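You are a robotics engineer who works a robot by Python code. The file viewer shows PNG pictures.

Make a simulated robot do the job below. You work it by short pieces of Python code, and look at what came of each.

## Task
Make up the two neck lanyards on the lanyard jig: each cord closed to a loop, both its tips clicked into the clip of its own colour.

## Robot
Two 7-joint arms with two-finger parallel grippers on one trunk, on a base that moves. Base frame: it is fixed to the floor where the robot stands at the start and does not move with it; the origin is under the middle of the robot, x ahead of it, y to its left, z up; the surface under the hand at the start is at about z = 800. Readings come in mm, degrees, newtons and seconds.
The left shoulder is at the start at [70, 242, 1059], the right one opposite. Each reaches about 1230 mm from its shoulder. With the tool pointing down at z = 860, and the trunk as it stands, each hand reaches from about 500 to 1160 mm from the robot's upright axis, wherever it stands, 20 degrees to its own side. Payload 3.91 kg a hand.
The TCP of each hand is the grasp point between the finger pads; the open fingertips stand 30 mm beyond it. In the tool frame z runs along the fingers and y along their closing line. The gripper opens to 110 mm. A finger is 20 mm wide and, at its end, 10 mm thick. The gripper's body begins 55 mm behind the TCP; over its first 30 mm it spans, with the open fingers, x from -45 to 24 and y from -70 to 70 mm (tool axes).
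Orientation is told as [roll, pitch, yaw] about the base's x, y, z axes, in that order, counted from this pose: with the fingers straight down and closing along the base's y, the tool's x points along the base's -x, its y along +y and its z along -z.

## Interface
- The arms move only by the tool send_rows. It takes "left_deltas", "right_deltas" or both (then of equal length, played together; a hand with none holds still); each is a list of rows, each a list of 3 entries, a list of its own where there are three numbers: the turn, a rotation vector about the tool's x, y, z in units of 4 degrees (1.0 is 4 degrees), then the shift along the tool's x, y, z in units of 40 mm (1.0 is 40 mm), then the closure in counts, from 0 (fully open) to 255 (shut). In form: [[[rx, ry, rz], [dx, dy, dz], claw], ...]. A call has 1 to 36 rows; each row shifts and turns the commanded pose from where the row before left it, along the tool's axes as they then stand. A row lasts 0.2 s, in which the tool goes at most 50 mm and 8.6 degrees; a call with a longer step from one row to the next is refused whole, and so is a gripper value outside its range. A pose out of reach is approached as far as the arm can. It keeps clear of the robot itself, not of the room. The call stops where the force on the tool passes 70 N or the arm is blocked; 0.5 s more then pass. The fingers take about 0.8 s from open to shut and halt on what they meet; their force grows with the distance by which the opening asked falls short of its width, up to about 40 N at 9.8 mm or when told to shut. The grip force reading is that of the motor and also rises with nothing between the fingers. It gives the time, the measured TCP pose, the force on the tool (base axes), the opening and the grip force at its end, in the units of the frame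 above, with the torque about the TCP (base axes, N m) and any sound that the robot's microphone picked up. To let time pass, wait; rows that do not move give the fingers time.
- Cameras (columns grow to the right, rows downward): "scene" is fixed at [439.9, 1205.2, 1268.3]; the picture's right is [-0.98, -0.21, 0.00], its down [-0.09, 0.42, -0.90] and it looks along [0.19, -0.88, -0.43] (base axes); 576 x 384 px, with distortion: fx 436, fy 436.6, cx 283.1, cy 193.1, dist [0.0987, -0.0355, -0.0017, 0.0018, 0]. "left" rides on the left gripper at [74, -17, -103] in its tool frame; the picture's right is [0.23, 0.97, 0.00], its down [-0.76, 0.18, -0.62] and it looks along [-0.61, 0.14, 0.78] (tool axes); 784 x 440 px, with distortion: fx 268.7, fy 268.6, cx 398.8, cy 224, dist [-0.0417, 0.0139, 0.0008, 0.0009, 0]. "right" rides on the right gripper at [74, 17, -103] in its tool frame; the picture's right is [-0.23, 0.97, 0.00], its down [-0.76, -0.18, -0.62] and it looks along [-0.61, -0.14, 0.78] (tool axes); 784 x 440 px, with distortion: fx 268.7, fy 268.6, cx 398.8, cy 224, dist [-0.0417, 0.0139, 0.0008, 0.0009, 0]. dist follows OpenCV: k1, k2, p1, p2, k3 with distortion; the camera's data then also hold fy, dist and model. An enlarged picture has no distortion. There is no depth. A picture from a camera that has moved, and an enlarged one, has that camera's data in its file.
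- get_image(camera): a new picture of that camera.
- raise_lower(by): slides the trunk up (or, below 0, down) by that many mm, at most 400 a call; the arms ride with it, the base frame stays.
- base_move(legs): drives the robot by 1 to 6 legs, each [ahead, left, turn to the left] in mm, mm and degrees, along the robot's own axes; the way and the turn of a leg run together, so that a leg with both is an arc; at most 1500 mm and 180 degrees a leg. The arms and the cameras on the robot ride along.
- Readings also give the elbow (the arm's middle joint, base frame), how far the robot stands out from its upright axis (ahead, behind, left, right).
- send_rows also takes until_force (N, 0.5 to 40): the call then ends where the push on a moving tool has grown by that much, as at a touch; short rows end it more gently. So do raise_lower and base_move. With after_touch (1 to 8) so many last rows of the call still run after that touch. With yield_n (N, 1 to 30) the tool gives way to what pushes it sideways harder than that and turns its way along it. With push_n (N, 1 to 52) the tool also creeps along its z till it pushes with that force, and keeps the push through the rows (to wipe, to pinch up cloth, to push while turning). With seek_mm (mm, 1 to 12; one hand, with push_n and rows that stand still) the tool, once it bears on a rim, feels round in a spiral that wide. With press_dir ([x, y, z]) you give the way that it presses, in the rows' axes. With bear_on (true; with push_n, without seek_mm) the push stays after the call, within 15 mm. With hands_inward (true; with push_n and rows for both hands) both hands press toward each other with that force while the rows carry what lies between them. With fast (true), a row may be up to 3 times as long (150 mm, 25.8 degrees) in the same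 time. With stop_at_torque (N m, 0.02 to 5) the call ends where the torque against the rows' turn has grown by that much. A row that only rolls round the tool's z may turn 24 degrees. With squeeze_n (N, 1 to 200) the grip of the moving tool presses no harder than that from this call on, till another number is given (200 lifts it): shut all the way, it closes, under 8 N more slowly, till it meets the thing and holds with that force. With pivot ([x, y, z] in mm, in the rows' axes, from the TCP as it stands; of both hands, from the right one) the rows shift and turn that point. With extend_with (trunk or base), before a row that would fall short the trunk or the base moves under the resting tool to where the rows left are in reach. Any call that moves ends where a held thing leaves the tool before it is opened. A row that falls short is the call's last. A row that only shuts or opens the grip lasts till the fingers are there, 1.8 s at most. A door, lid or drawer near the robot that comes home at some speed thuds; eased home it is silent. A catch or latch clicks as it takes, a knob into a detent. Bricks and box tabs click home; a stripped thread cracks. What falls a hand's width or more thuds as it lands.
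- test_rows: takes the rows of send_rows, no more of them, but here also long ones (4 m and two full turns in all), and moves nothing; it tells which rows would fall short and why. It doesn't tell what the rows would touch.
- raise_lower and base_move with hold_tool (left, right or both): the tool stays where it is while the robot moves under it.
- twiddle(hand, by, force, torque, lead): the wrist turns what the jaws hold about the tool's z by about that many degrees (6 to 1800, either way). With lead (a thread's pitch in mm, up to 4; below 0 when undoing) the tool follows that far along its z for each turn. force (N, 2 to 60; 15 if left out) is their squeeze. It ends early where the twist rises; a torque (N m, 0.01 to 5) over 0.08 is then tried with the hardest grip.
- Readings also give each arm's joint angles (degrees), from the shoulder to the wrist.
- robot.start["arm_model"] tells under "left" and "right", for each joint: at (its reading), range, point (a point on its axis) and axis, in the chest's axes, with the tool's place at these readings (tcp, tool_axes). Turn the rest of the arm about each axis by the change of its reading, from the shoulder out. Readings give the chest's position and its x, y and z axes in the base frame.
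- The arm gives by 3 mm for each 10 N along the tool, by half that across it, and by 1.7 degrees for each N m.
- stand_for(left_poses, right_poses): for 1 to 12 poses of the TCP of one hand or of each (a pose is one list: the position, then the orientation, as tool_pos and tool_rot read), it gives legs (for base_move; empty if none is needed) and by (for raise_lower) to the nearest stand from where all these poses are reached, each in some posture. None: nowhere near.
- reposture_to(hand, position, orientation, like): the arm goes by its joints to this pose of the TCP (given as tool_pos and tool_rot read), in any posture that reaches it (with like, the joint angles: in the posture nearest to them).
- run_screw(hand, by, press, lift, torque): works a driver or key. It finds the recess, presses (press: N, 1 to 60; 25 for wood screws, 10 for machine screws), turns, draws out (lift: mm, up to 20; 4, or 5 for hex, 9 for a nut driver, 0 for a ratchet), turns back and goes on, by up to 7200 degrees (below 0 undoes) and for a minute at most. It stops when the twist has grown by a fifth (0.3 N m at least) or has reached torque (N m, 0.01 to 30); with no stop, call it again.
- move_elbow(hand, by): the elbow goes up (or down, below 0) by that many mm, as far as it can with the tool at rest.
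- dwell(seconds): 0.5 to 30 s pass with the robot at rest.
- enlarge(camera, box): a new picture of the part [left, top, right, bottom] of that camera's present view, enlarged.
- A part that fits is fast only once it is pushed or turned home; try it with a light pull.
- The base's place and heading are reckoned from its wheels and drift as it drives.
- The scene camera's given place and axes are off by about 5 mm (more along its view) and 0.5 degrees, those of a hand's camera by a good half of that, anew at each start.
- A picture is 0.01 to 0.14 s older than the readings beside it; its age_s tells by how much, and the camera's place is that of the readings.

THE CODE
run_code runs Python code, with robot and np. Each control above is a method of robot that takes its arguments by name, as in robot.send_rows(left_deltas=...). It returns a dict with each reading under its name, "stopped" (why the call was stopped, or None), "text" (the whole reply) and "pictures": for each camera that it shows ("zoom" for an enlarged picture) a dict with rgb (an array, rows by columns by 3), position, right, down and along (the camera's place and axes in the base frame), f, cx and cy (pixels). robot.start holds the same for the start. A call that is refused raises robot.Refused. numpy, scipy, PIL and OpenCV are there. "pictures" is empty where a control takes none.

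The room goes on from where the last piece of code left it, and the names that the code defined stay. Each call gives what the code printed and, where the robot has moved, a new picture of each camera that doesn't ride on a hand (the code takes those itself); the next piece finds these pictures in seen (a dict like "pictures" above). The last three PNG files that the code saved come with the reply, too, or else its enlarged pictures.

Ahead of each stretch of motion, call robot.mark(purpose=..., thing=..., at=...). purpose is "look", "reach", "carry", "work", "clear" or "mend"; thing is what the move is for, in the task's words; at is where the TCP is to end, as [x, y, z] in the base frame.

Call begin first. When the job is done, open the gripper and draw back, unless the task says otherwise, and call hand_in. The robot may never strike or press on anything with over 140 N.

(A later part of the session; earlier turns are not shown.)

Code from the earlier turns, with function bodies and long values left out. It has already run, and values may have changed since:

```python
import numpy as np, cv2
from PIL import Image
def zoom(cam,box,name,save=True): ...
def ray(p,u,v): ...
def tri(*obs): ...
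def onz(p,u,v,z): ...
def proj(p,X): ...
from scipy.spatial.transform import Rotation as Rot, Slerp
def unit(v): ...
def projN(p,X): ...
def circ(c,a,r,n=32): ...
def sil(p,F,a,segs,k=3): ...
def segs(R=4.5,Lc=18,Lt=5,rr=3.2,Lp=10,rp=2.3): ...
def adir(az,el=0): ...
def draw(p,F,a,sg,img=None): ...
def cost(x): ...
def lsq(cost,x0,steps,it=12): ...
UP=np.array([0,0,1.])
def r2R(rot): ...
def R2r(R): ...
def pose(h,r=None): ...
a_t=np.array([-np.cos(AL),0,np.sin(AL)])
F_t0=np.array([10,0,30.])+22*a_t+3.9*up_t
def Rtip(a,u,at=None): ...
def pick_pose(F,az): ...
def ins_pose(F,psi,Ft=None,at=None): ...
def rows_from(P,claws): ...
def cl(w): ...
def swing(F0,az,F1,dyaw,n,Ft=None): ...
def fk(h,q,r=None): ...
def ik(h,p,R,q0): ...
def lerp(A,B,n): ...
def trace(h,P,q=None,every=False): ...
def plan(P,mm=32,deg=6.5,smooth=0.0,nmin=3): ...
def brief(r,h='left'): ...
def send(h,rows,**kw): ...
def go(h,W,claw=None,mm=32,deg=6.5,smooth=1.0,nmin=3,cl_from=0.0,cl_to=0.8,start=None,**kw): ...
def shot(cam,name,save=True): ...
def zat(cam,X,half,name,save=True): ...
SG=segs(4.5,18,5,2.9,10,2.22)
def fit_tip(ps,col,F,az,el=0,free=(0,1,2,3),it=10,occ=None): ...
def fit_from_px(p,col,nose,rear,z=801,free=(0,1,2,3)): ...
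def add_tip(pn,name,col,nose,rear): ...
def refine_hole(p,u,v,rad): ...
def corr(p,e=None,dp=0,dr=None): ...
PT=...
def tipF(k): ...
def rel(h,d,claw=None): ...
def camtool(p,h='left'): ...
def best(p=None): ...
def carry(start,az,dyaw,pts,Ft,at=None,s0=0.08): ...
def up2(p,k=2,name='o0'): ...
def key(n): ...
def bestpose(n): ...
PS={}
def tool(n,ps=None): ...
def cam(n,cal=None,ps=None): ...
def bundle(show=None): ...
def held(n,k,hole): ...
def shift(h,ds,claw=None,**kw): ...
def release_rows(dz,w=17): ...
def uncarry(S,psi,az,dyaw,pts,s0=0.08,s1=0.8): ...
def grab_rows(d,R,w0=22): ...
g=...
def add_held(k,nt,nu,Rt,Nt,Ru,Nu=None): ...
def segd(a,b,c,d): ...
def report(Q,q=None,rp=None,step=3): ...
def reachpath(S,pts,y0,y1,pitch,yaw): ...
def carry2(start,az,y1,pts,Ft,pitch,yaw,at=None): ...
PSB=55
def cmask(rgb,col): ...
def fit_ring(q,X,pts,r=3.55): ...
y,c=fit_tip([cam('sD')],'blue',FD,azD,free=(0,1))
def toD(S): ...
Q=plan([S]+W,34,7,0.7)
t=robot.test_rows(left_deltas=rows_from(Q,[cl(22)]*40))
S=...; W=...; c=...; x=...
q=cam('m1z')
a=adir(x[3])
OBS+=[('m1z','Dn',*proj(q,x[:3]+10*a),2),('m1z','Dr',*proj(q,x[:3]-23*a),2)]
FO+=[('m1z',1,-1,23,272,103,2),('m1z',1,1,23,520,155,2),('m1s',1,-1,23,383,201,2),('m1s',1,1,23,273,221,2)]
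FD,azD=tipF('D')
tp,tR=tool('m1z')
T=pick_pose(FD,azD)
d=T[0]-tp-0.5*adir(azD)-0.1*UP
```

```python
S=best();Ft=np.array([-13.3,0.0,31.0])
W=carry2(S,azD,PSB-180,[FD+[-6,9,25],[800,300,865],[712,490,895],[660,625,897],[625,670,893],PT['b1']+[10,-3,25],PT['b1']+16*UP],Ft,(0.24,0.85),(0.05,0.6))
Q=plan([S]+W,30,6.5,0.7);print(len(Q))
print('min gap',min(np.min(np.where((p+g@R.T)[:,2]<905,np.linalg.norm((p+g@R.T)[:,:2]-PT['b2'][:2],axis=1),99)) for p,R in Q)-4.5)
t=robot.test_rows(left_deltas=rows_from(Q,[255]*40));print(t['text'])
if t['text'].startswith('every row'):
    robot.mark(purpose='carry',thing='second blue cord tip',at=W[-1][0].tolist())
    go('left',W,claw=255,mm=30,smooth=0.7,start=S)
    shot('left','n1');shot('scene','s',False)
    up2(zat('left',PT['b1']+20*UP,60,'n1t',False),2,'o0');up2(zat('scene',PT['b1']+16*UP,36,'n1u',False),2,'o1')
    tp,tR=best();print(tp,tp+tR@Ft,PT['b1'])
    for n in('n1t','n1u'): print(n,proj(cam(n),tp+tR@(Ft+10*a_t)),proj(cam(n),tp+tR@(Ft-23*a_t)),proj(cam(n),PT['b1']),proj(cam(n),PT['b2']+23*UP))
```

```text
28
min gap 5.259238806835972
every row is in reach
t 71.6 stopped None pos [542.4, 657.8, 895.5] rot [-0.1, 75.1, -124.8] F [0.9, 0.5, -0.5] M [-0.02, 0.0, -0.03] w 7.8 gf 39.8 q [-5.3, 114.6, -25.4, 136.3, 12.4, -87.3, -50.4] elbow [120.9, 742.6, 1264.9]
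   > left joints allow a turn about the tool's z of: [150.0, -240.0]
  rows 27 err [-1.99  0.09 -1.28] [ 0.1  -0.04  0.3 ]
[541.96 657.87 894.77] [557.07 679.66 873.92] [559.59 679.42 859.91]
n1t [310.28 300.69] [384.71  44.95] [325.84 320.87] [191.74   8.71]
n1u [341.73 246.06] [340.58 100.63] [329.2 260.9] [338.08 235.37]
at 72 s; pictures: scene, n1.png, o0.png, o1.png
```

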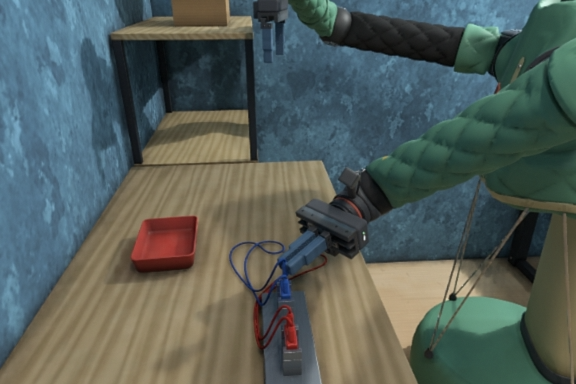

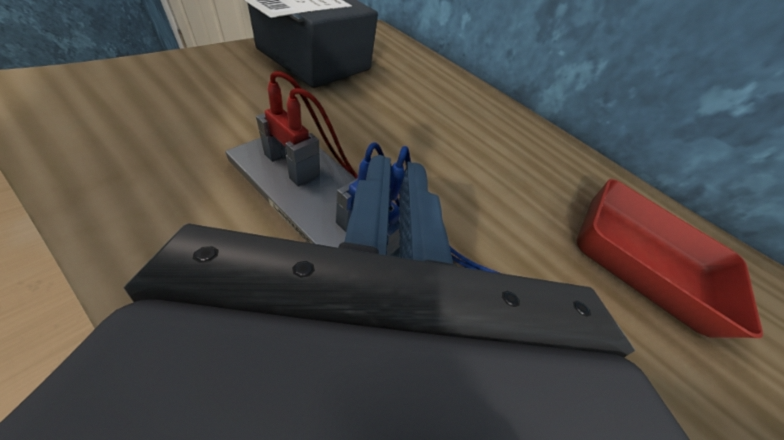

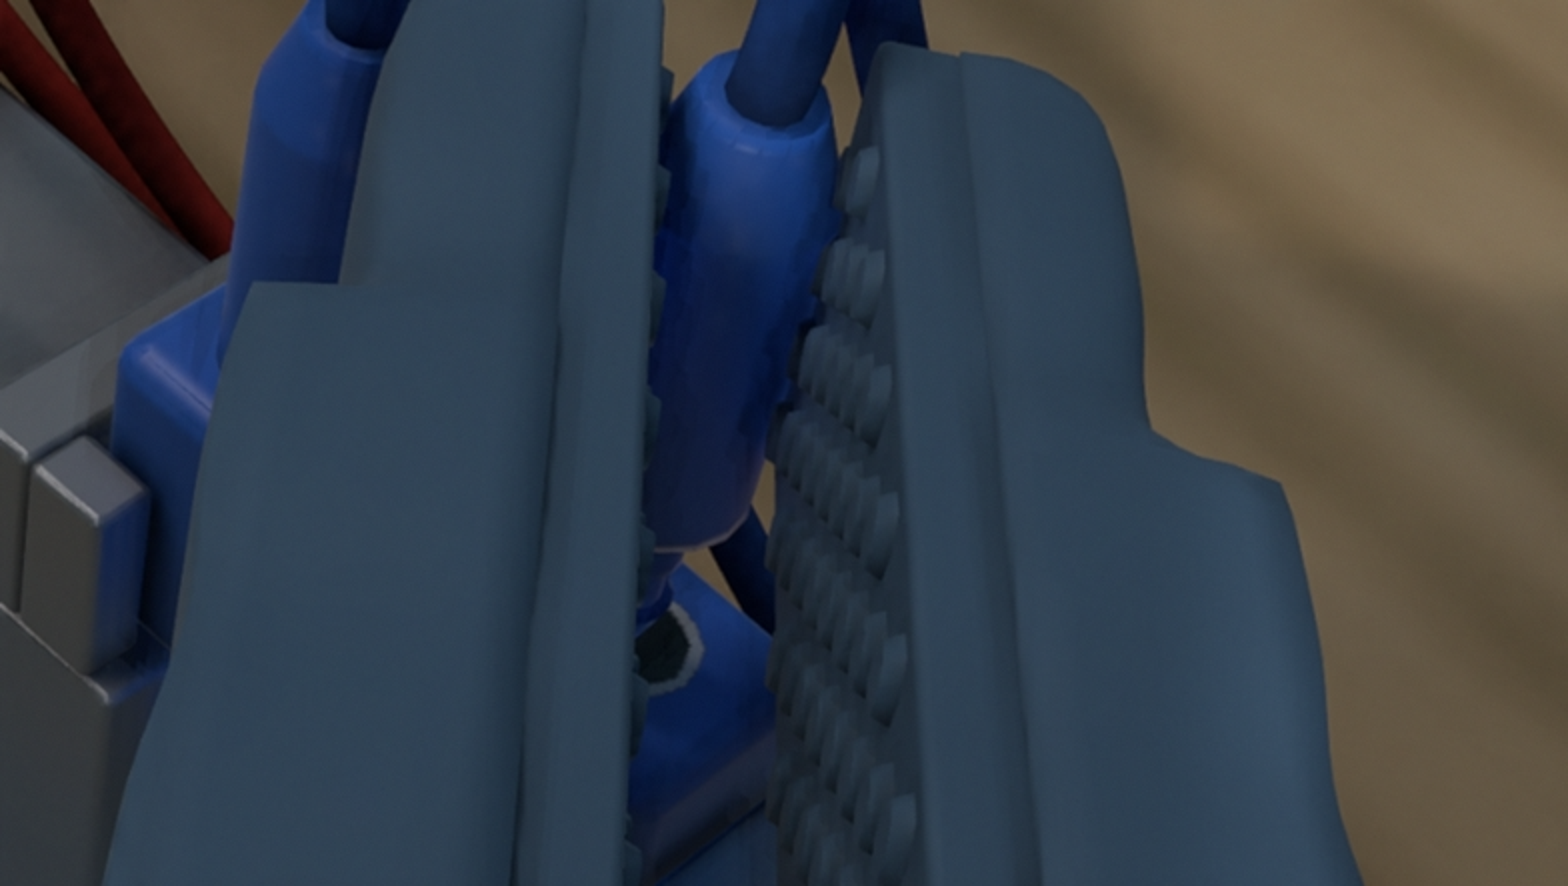

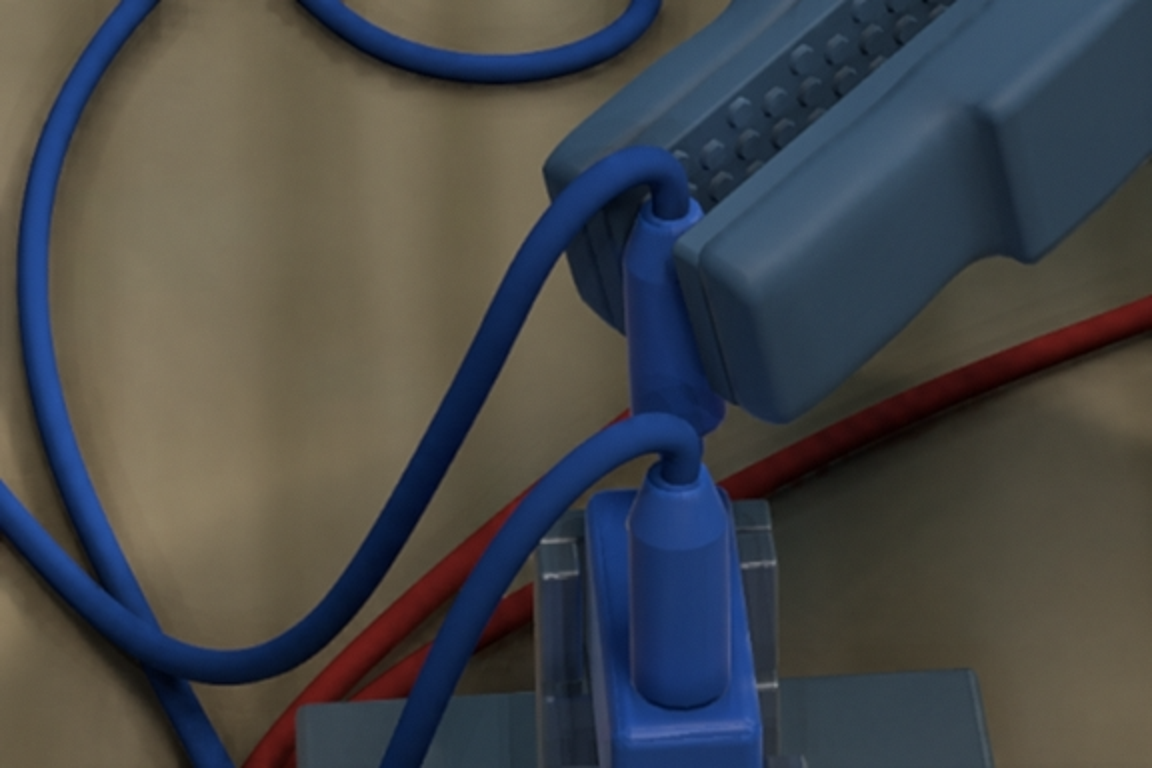

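```python
add_held('T6','n1t','n1u',(384.8,51),(307,308.5),(335.3,105.3),(340.1,244.5));FO+=[('n1t',1,1,7.8,441,20.5,2)]
ringpts=np.array([(704,650),(696,619),(684,685),(652,696),(678,605)])/2
q=cam('n1t');h,f=fit_ring(q,PT['b1'],ringpts);print(h,f,proj(q,h))
OBS.append(('n1t','b1',*proj(q,h),5))
bundle(['b1','T6N','T6R']);Ft,at=held('n1t','T6','b1')
q=cam('n1t');h,f=fit_ring(q,PT['b1'],ringpts);print('hole',h,'nose-hole',PT['T6N']-h,'rear-hole',PT['T6R']-h)
a=unit(PT['T6N']-PT['T6R']);q=cam('n1u');im=draw(q,PT['T6N']-10*a,a,SG[:-1]);im=draw(q,h,UP,[(0,2.8,0,3.6)],im);Image.fromarray(im).resize((1152,768)).save('o0.png')
p=zat('left',PT['b1']+6*UP,30,'n1v',False);q=cam('n1v')
im=draw(q,PT['T6N']-10*a,a,SG[1:-1]);im=draw(q,h,UP,[(0,2.8,0,3.6)],im);Image.fromarray(np.vstack([p['rgb'],im])).save('o1.png')
```

```text
[558.78 679.88 859.91] [0.1  0.86 0.19 0.36 1.04] [316.54 319.81]
cost 34.1 n 314 cal {'left': array([ 1.23,  3.25, -1.54, -0.45,  0.  ,  0.31]), 'scene': array([-2.48,  1.25, -2.31,  0.19, -0.3 ,  0.44])} finger [-0.12  0.9  -0.28]
  b1 [559.46 679.48 859.96]
  T6N [557.32 678.93 863.42]
  T6R [557.99 679.67 896.01]
  res ('h1z', -1, 1) [ 0.87 -2.1 ]
axis [-0.02 -0.02 -1.  ] F in tool [-13.95   0.06  30.91] axis in tool [-0.97 -0.    0.23] nose - hole [-2.14 -0.55  3.46] tool [542.51 657.61 894.87] corr [ 0.55 -0.26  0.09 -0.01 -0.01 -0.01]
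hole [559.36 679.61 859.96] nose-hole [-2.03 -0.68  3.46] rear-hole [-1.36  0.06 36.06]
at 72 s; pictures: o0.png, o1.png
```

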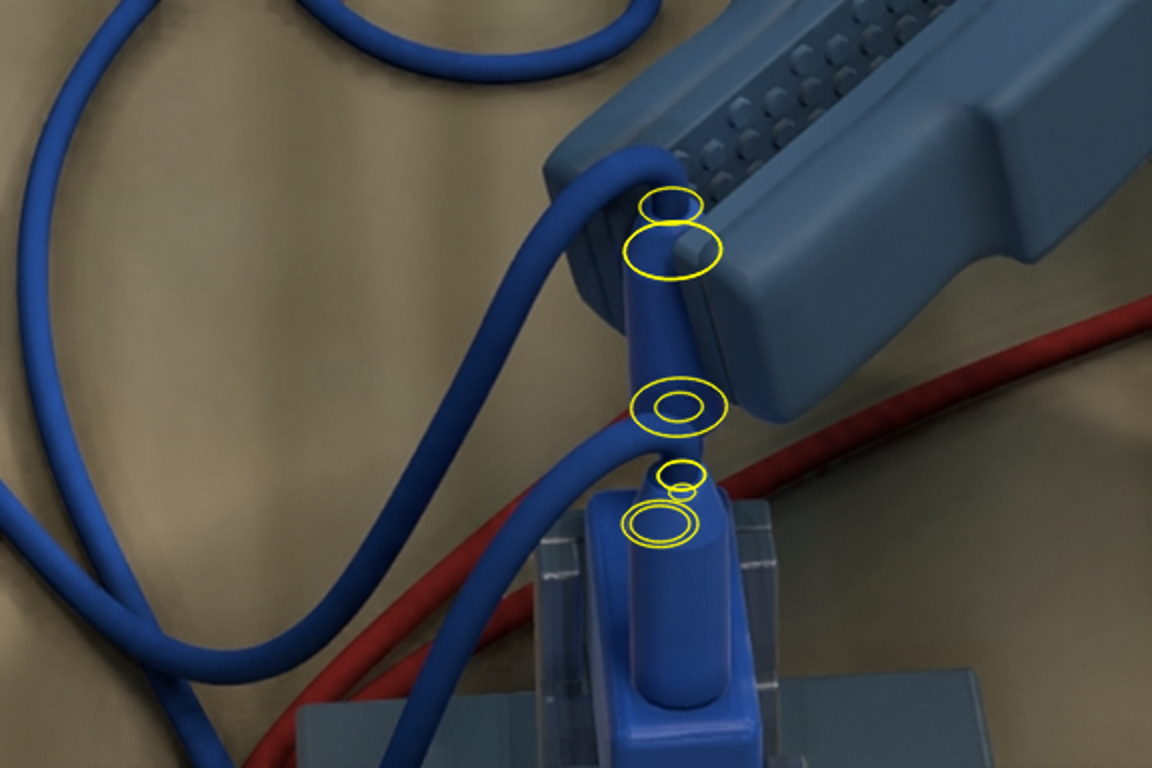

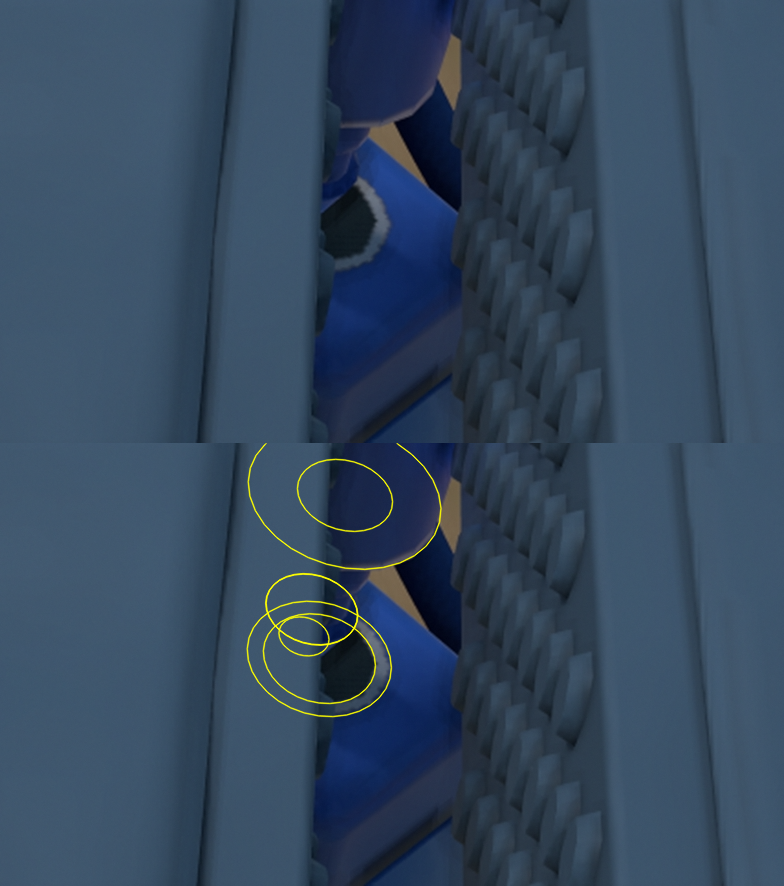

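```python
tp,tR=tool('n1t');N=PT['T6N'];a=unit(N-PT['T6R']);Nt=tR.T@(N-tp)
Rn=Rot.from_rotvec(np.cross(a,-UP)).as_matrix()@tR;T=(h+1.0*UP-Rn@Nt,Rn)
robot.mark(purpose='carry',thing='second blue cord tip',at=T[0].tolist())
send('left',rows_from([(tp,tR)]+lerp((tp,tR),T,2),[255,255]))
shot('left','n2',False);shot('scene','s',False)
up2(zat('left',PT['b1']+18*UP,60,'n2t',False),2,'o0');up2(zat('scene',PT['b1']+16*UP,36,'n2u',False),2,'o1')
tp,tR=best();print(tp,tp+tR@Nt-h)
```

```text
t 72.4 stopped None pos [543.9, 656.5, 893.0] rot [1.0, 76.9, -123.8] F [0.3, 0.5, 0.4] M [-0.03, 0.02, 0.03] w 7.8 gf 39.8 q [-6.6, 113.6, -24.6, 136.2, 10.3, -89.3, -50.1] elbow [125.5, 744.8, 1257.0]
   > left joints allow a turn about the tool's z of: [160.0, -240.0]
[543.2  656.66 892.36] [-0.7  -0.89  1.78]
at 72 s; pictures: scene, o0.png, o1.png
```

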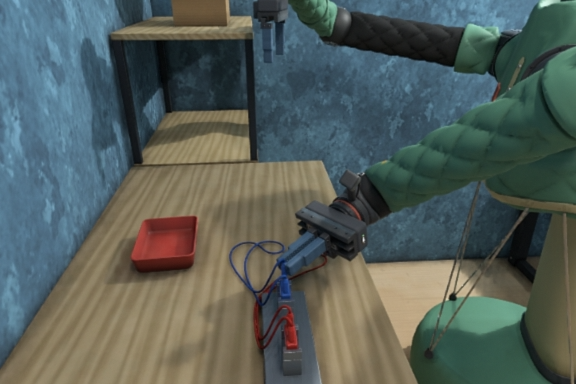

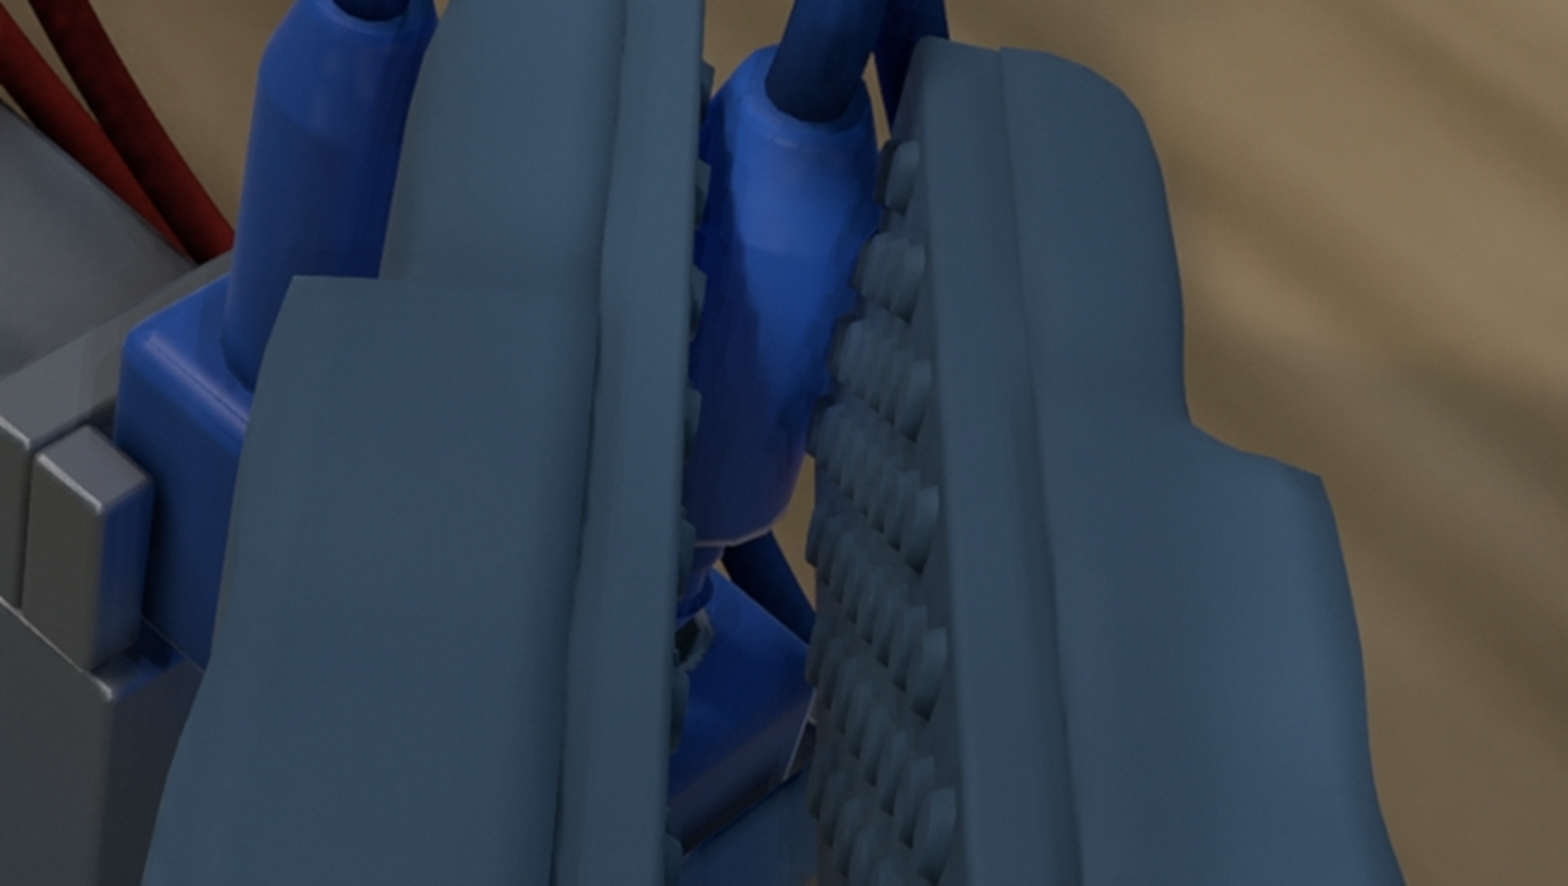

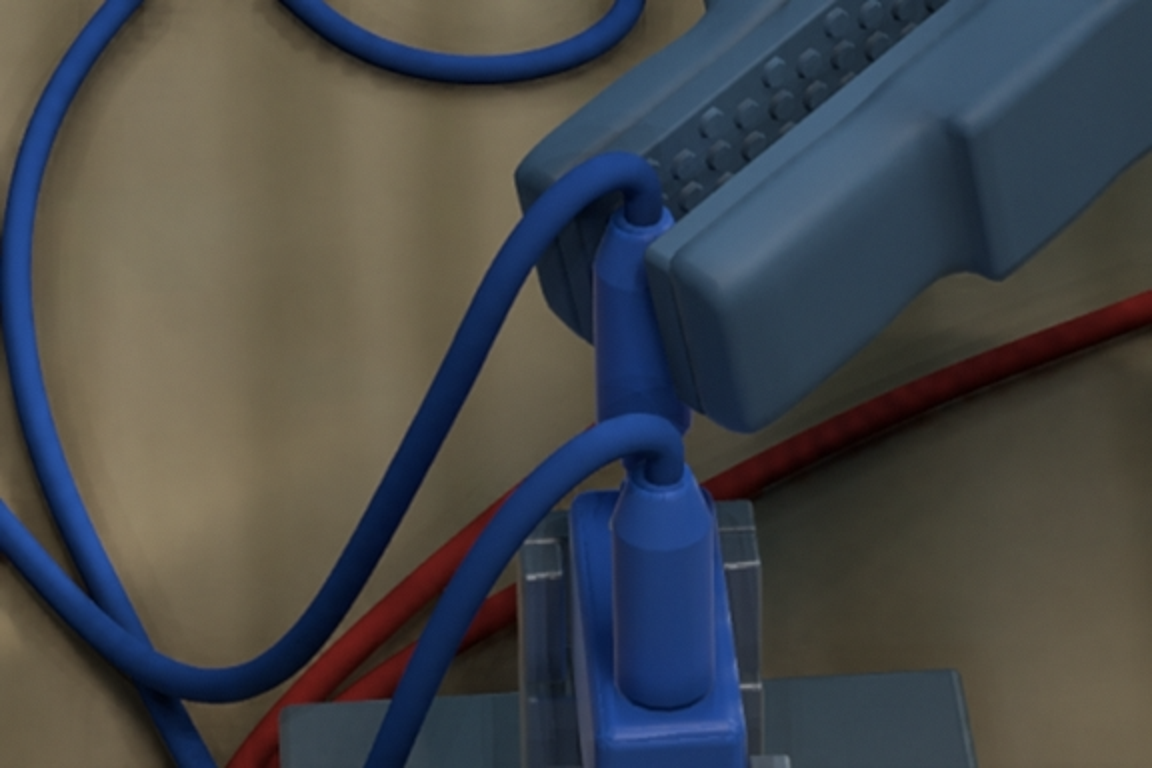

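```python
add_held('T7','n2t','n2u',(404.3,48),(326.3,305.5),(321.7,109.3),(322.6,249.5));FO+=[('n2t',1,1,7.8,460.5,17.5,2)]
OBS.append(('n2t','b1',320.5,312,3))
bundle(['b1','T7N','T7R']);Ft,at=held('n2t','T7','b1')
h=onz(cam('n2t'),320.5,312,PT['b1'][2]);e=h-PT['T7N'];print(h,e)
if np.abs(e[:2]).max()<1.6:
    robot.mark(purpose='work',thing='second blue cord tip into blue clip',at=(best()[0]+e-10*UP).tolist())
    tot=-e[2]+10+4.7
    r=shift('left',[[e[0],e[1],-0.7]]+[[0,0,-(tot-1.3)/10]]*10+[[0,0,-0.6]],until_force=18)
    print(best()[0])
    shot('left','n3',False);shot('scene','s',False)
    up2(zat('left',PT['b1']+3*UP,25,'n3t',False),1,'o0');up2(zat('scene',PT['b1']+12*UP,28,'n3u',False),2,'o1')
```

```text
cost 37.0 n 335 cal {'left': array([ 1.21,  3.2 , -1.51, -0.47,  0.02,  0.3 ]), 'scene': array([-2.44,  1.08, -2.63,  0.18, -0.3 ,  0.43])} finger [-0.12  0.89 -0.26]
  b1 [559.36 679.5  859.96]
  T7N [559.15 678.62 861.84]
  T7R [559.22 678.66 894.44]
  res ('h1z', -1, 1) [ 0.79 -2.09]
axis [-0. -0. -1.] F in tool [-13.99   0.02  30.95] axis in tool [-0.97 -0.    0.23] nose - hole [-0.21 -0.88  1.88] tool [543.71 656.54 892.51] corr [ 0.51 -0.11  0.15 -0.01 -0.02 -0.01]
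[559.22 679.49 859.96] [ 0.07  0.87 -1.88]
t 75.1 stopped None pos [544.4, 655.8, 880.9] rot [1.1, 77.7, -123.6] F [-0.2, 1.9, 11.3] M [0.27, -0.17, 0.04] w 7.8 gf 40.5 q [-8.4, 111.9, -24.0, 135.6, 8.1, -90.5, -50.1] elbow [132.3, 750.2, 1240.6]
   > left joints allow a turn about the tool's z of: [160.0, -240.0]
   > heard: snap
[543.49 655.77 880.29]
at 75 s; pictures: scene, o0.png, o1.png
```

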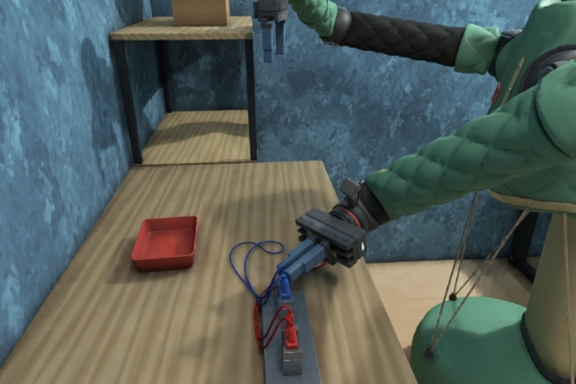

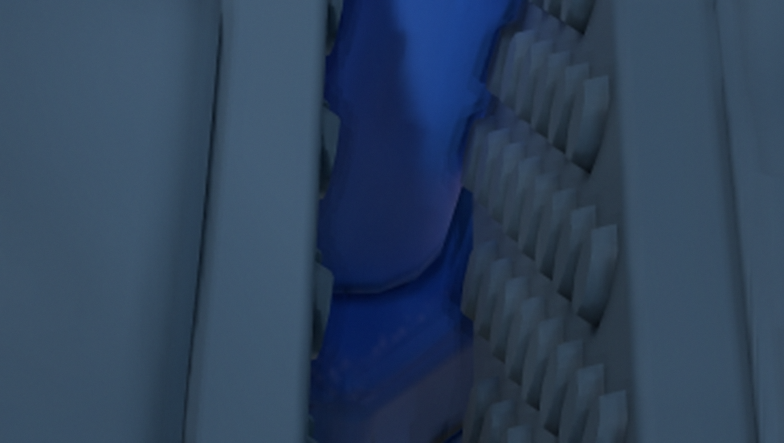

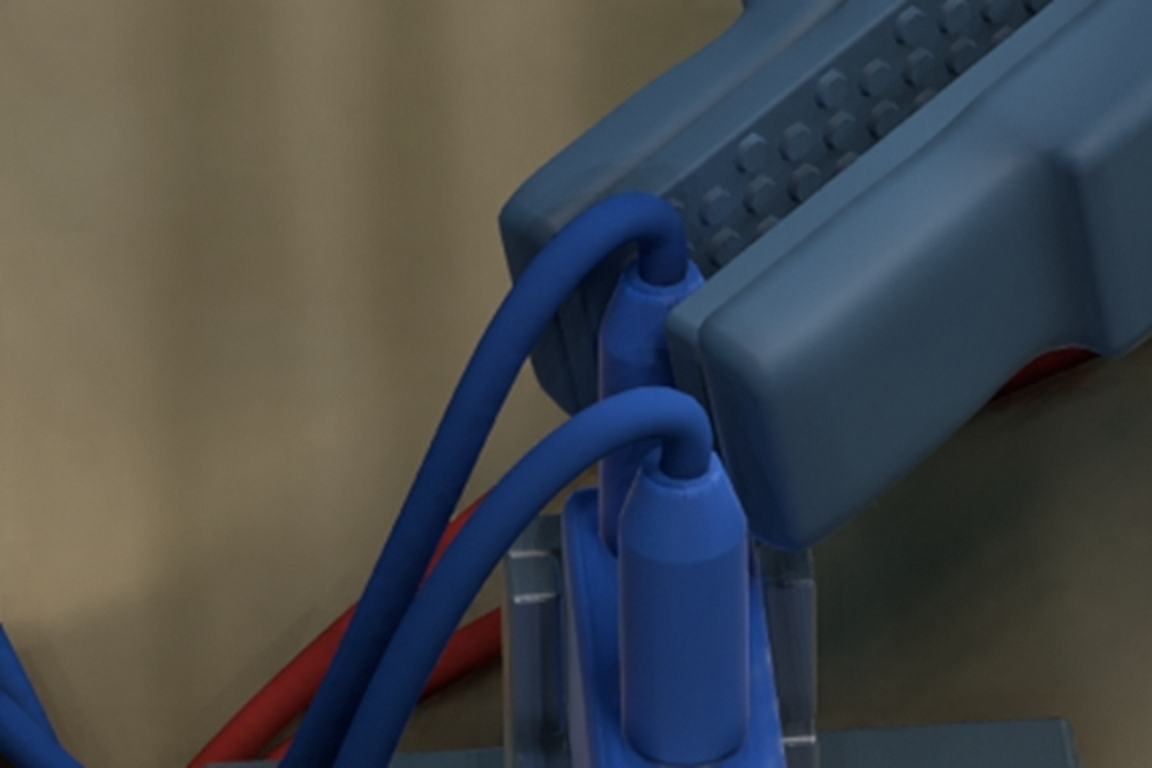

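```python
robot.mark(purpose='work',thing='second blue cord tip, light pull',at=(best()[0]+[0,0,2]).tolist())
r=shift('left',[[0,0,2.4],[0,0,2.2],[0,0,1.6],[0,0,0],[0,0,0]])
print(best()[0])
shot('left','n4',False);shot('scene','s',False)
a_=zat('left',PT['b1']+3*UP,25,'n4t',False);b_=zat('left',(PT['r1']+PT['r2'])/2+6*UP,36,'n4r',False)
Image.fromarray(np.vstack([a_['rgb'],b_['rgb']])).save('o0.png');up2(zat('scene',PT['b1']+12*UP,28,'n4u',False),2,'o1')
```

```text
t 76.2 stopped None pos [544.9, 656.4, 882.5] rot [0.9, 76.8, -123.9] F [-0.6, -0.1, -1.1] M [-0.05, 0.03, 0.0] w 7.8 gf 40.1 q [-7.5, 112.6, -24.3, 135.7, 9.4, -89.6, -50.3] elbow [132.1, 749.6, 1248.0]
   > left joints allow a turn about the tool's z of: [160.0, -240.0]
[544.38 656.41 882.76]
at 76 s; pictures: scene, o0.png, o1.png
```

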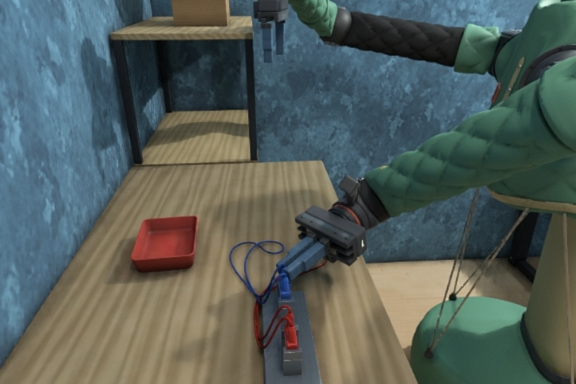

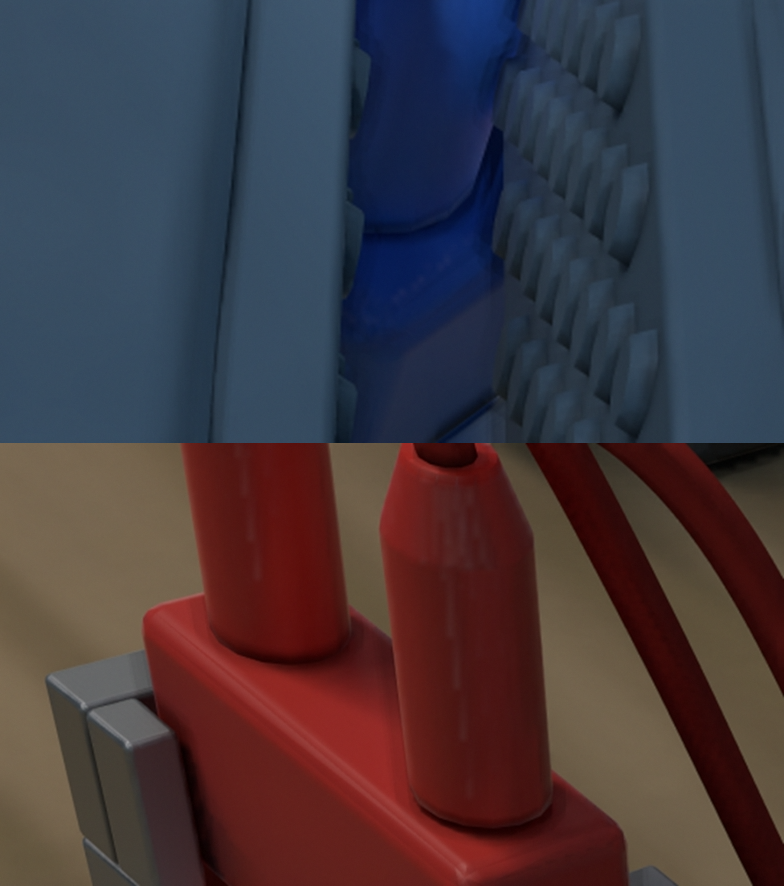

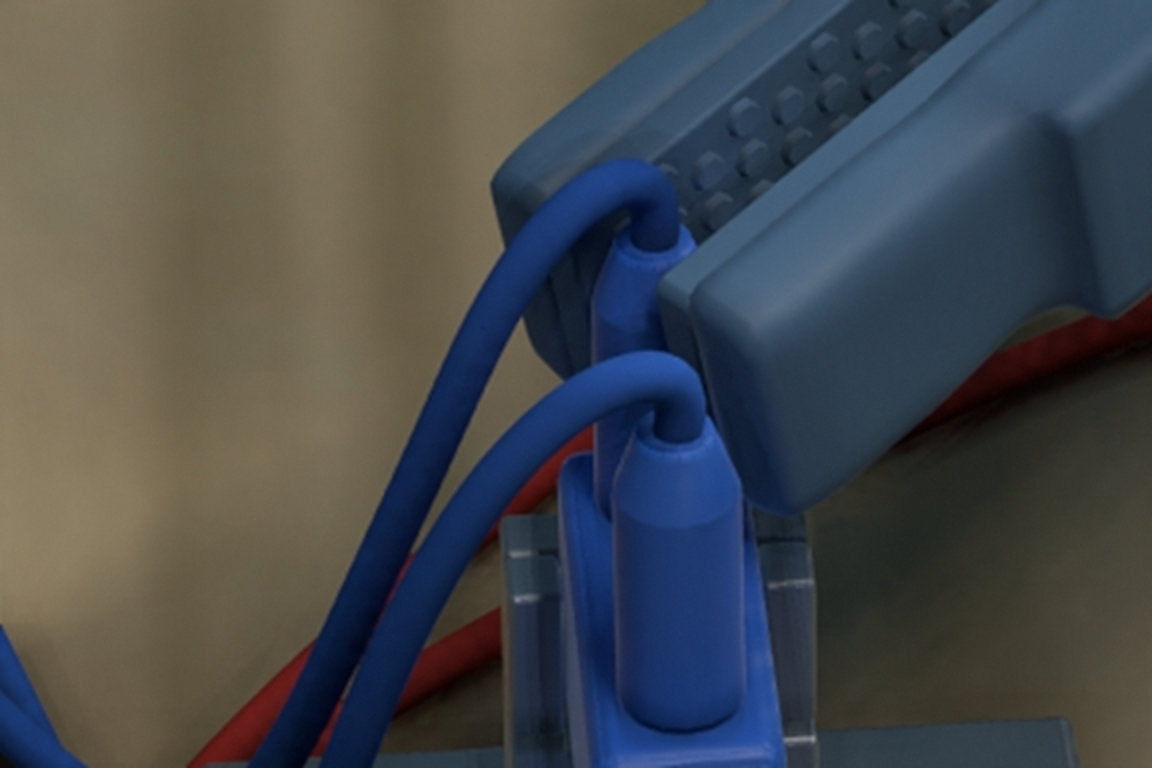

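```python
robot.mark(purpose='clear',thing='second blue cord tip',at=(best()[0]-2.8*UP).tolist())
Rb=best()[1];send('left',[[[0,0,0],(Rb.T@np.array([0,0,-1.5])/40).tolist(),255]]+release_rows(-1.3,16))
S=best();b=-adir(PSB)
W=[(S[0]+22*b+6*UP,S[1]),(S[0]+38*b+50*UP,S[1]),(S[0]+38*b+130*UP,S[1])]
Q=plan([S]+W,22,6.5,0.7);t=robot.test_rows(left_deltas=rows_from(Q,[cl(22)]*40));print(t['text'])
if t['text'].startswith('every row'):
    robot.mark(purpose='clear',thing='lanyards',at=W[-1][0].tolist())
    go('left',W,claw=0,mm=22,smooth=0.7,start=S,cl_from=0.45,cl_to=1.0)
    shot('left','e1');shot('scene','s',False)
    zat('left',(PT['b1']+PT['r2'])/2+5*UP,90,'e1z');up2(zat('scene',[570,670,830],90,'e1s',False),2,'o1')
```

```text
t 77.3 stopped None pos [544.4, 655.4, 880.8] rot [0.5, 76.8, -124.2] F [0.5, -0.8, -0.5] M [0.03, 0.03, 0.0] w 15.3 gf 0.0 q [-7.9, 112.2, -24.1, 135.7, 9.1, -89.9, -50.4] elbow [128.9, 749.0, 1243.3]
   > left joints allow a turn about the tool's z of: [160.0, -240.0]
every row is in reach
t 79.4 stopped None pos [523.3, 624.5, 1012.5] rot [1.8, 76.8, -123.2] F [0.1, -1.0, -0.8] M [-0.01, 0.02, 0.02] w 110.1 gf 0.1 q [6.0, 124.0, -24.8, 142.3, 23.2, -86.1, -52.9] elbow [75.8, 699.8, 1351.2]
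   > left joints allow a turn about the tool's z of: [140.0, -250.0]
  rows 9 err [1.09 0.36 2.07] [-0.09 -0.21 -0.23]
at 79 s; pictures: scene, e1.png, e1z.png, o1.png
```

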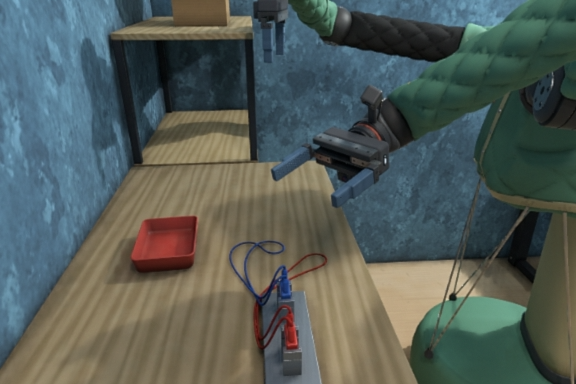

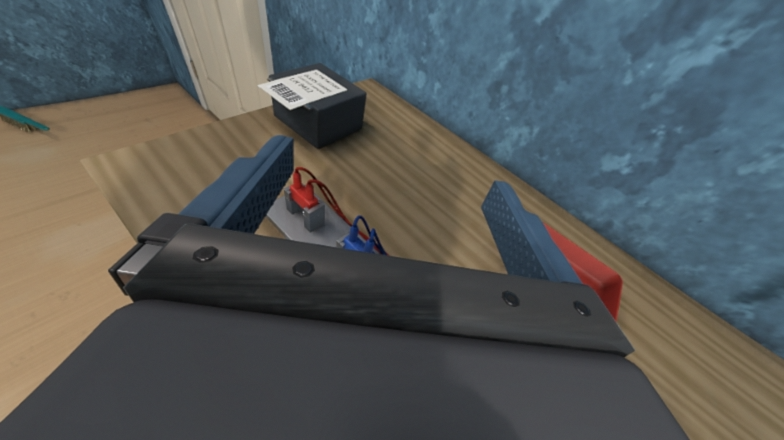

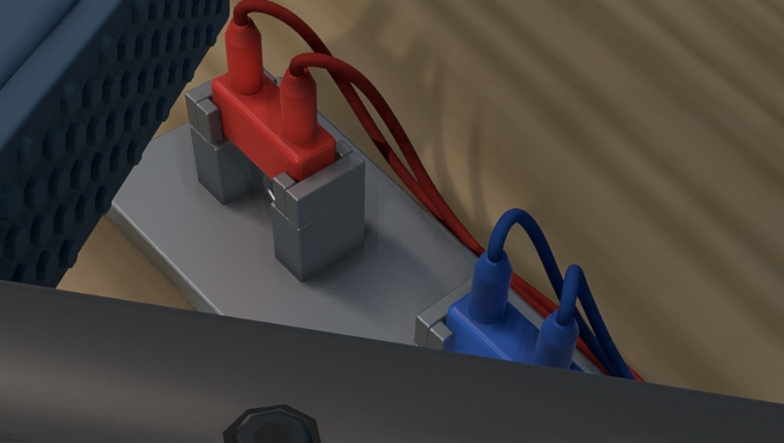

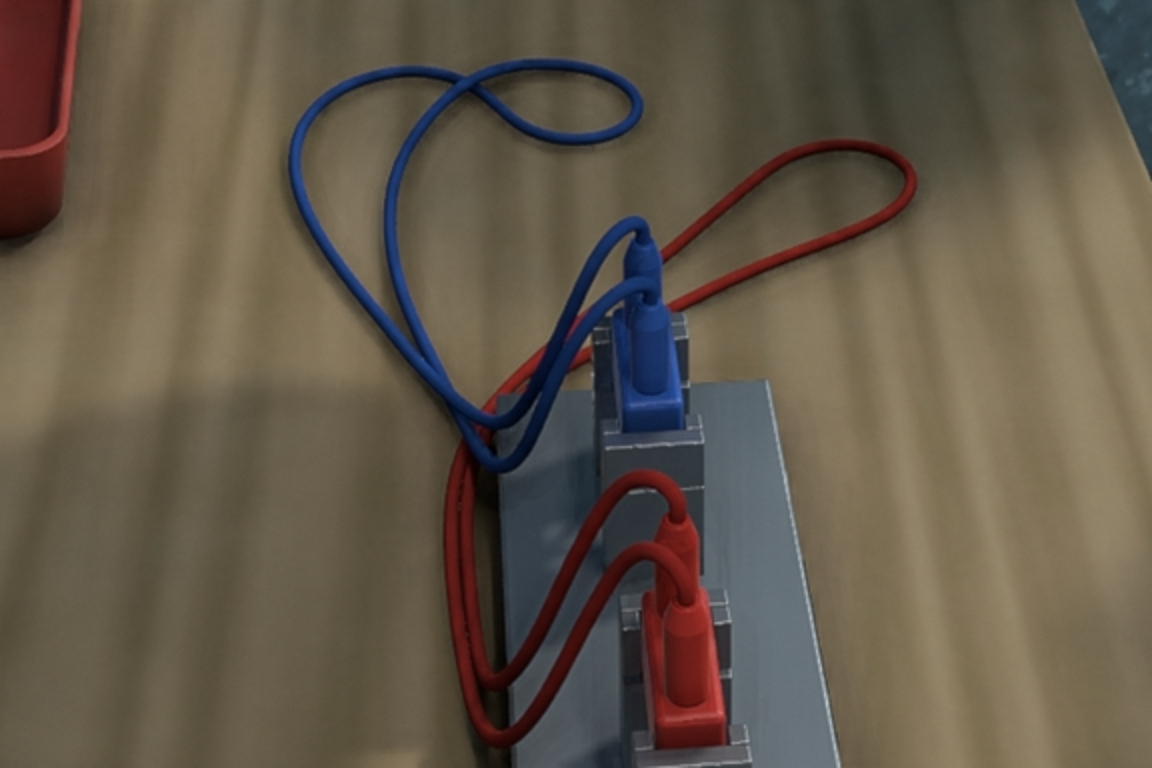

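```python
ims=[]
for n,ks in(('eb',('b1','b2')),('er',('r1','r2'))):
    zat('scene',(PT[ks[0]]+PT[ks[1]])/2+10*UP,36,n,False);q=cam(n);im=q['rgb'].copy()
    for k in ks: im=draw(q,PT[k],-UP,[(-23,2.9,0,4.5)],im)
    ims.append(np.hstack([q['rgb'],im]))
Image.fromarray(np.vstack(ims)).save('o0.png')
```

```text
at 79 s; pictures: o0.png
```

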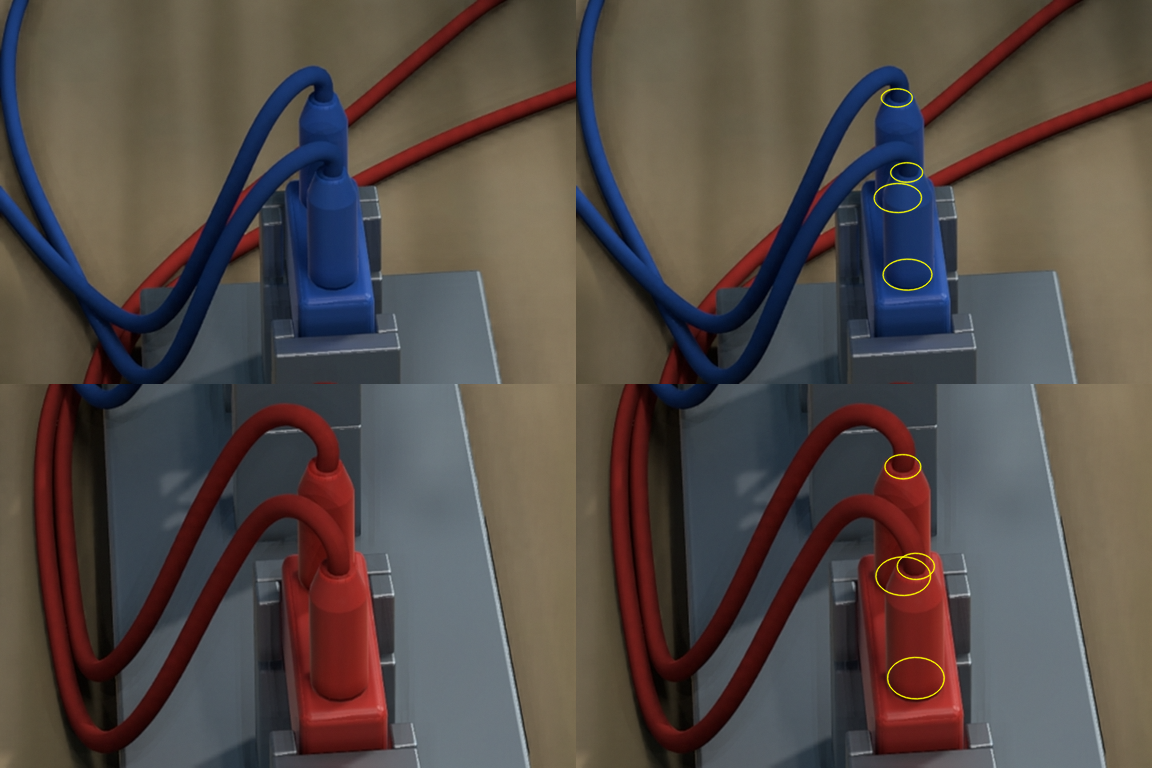

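Request:
hand_in()

```text
Handed in.
```

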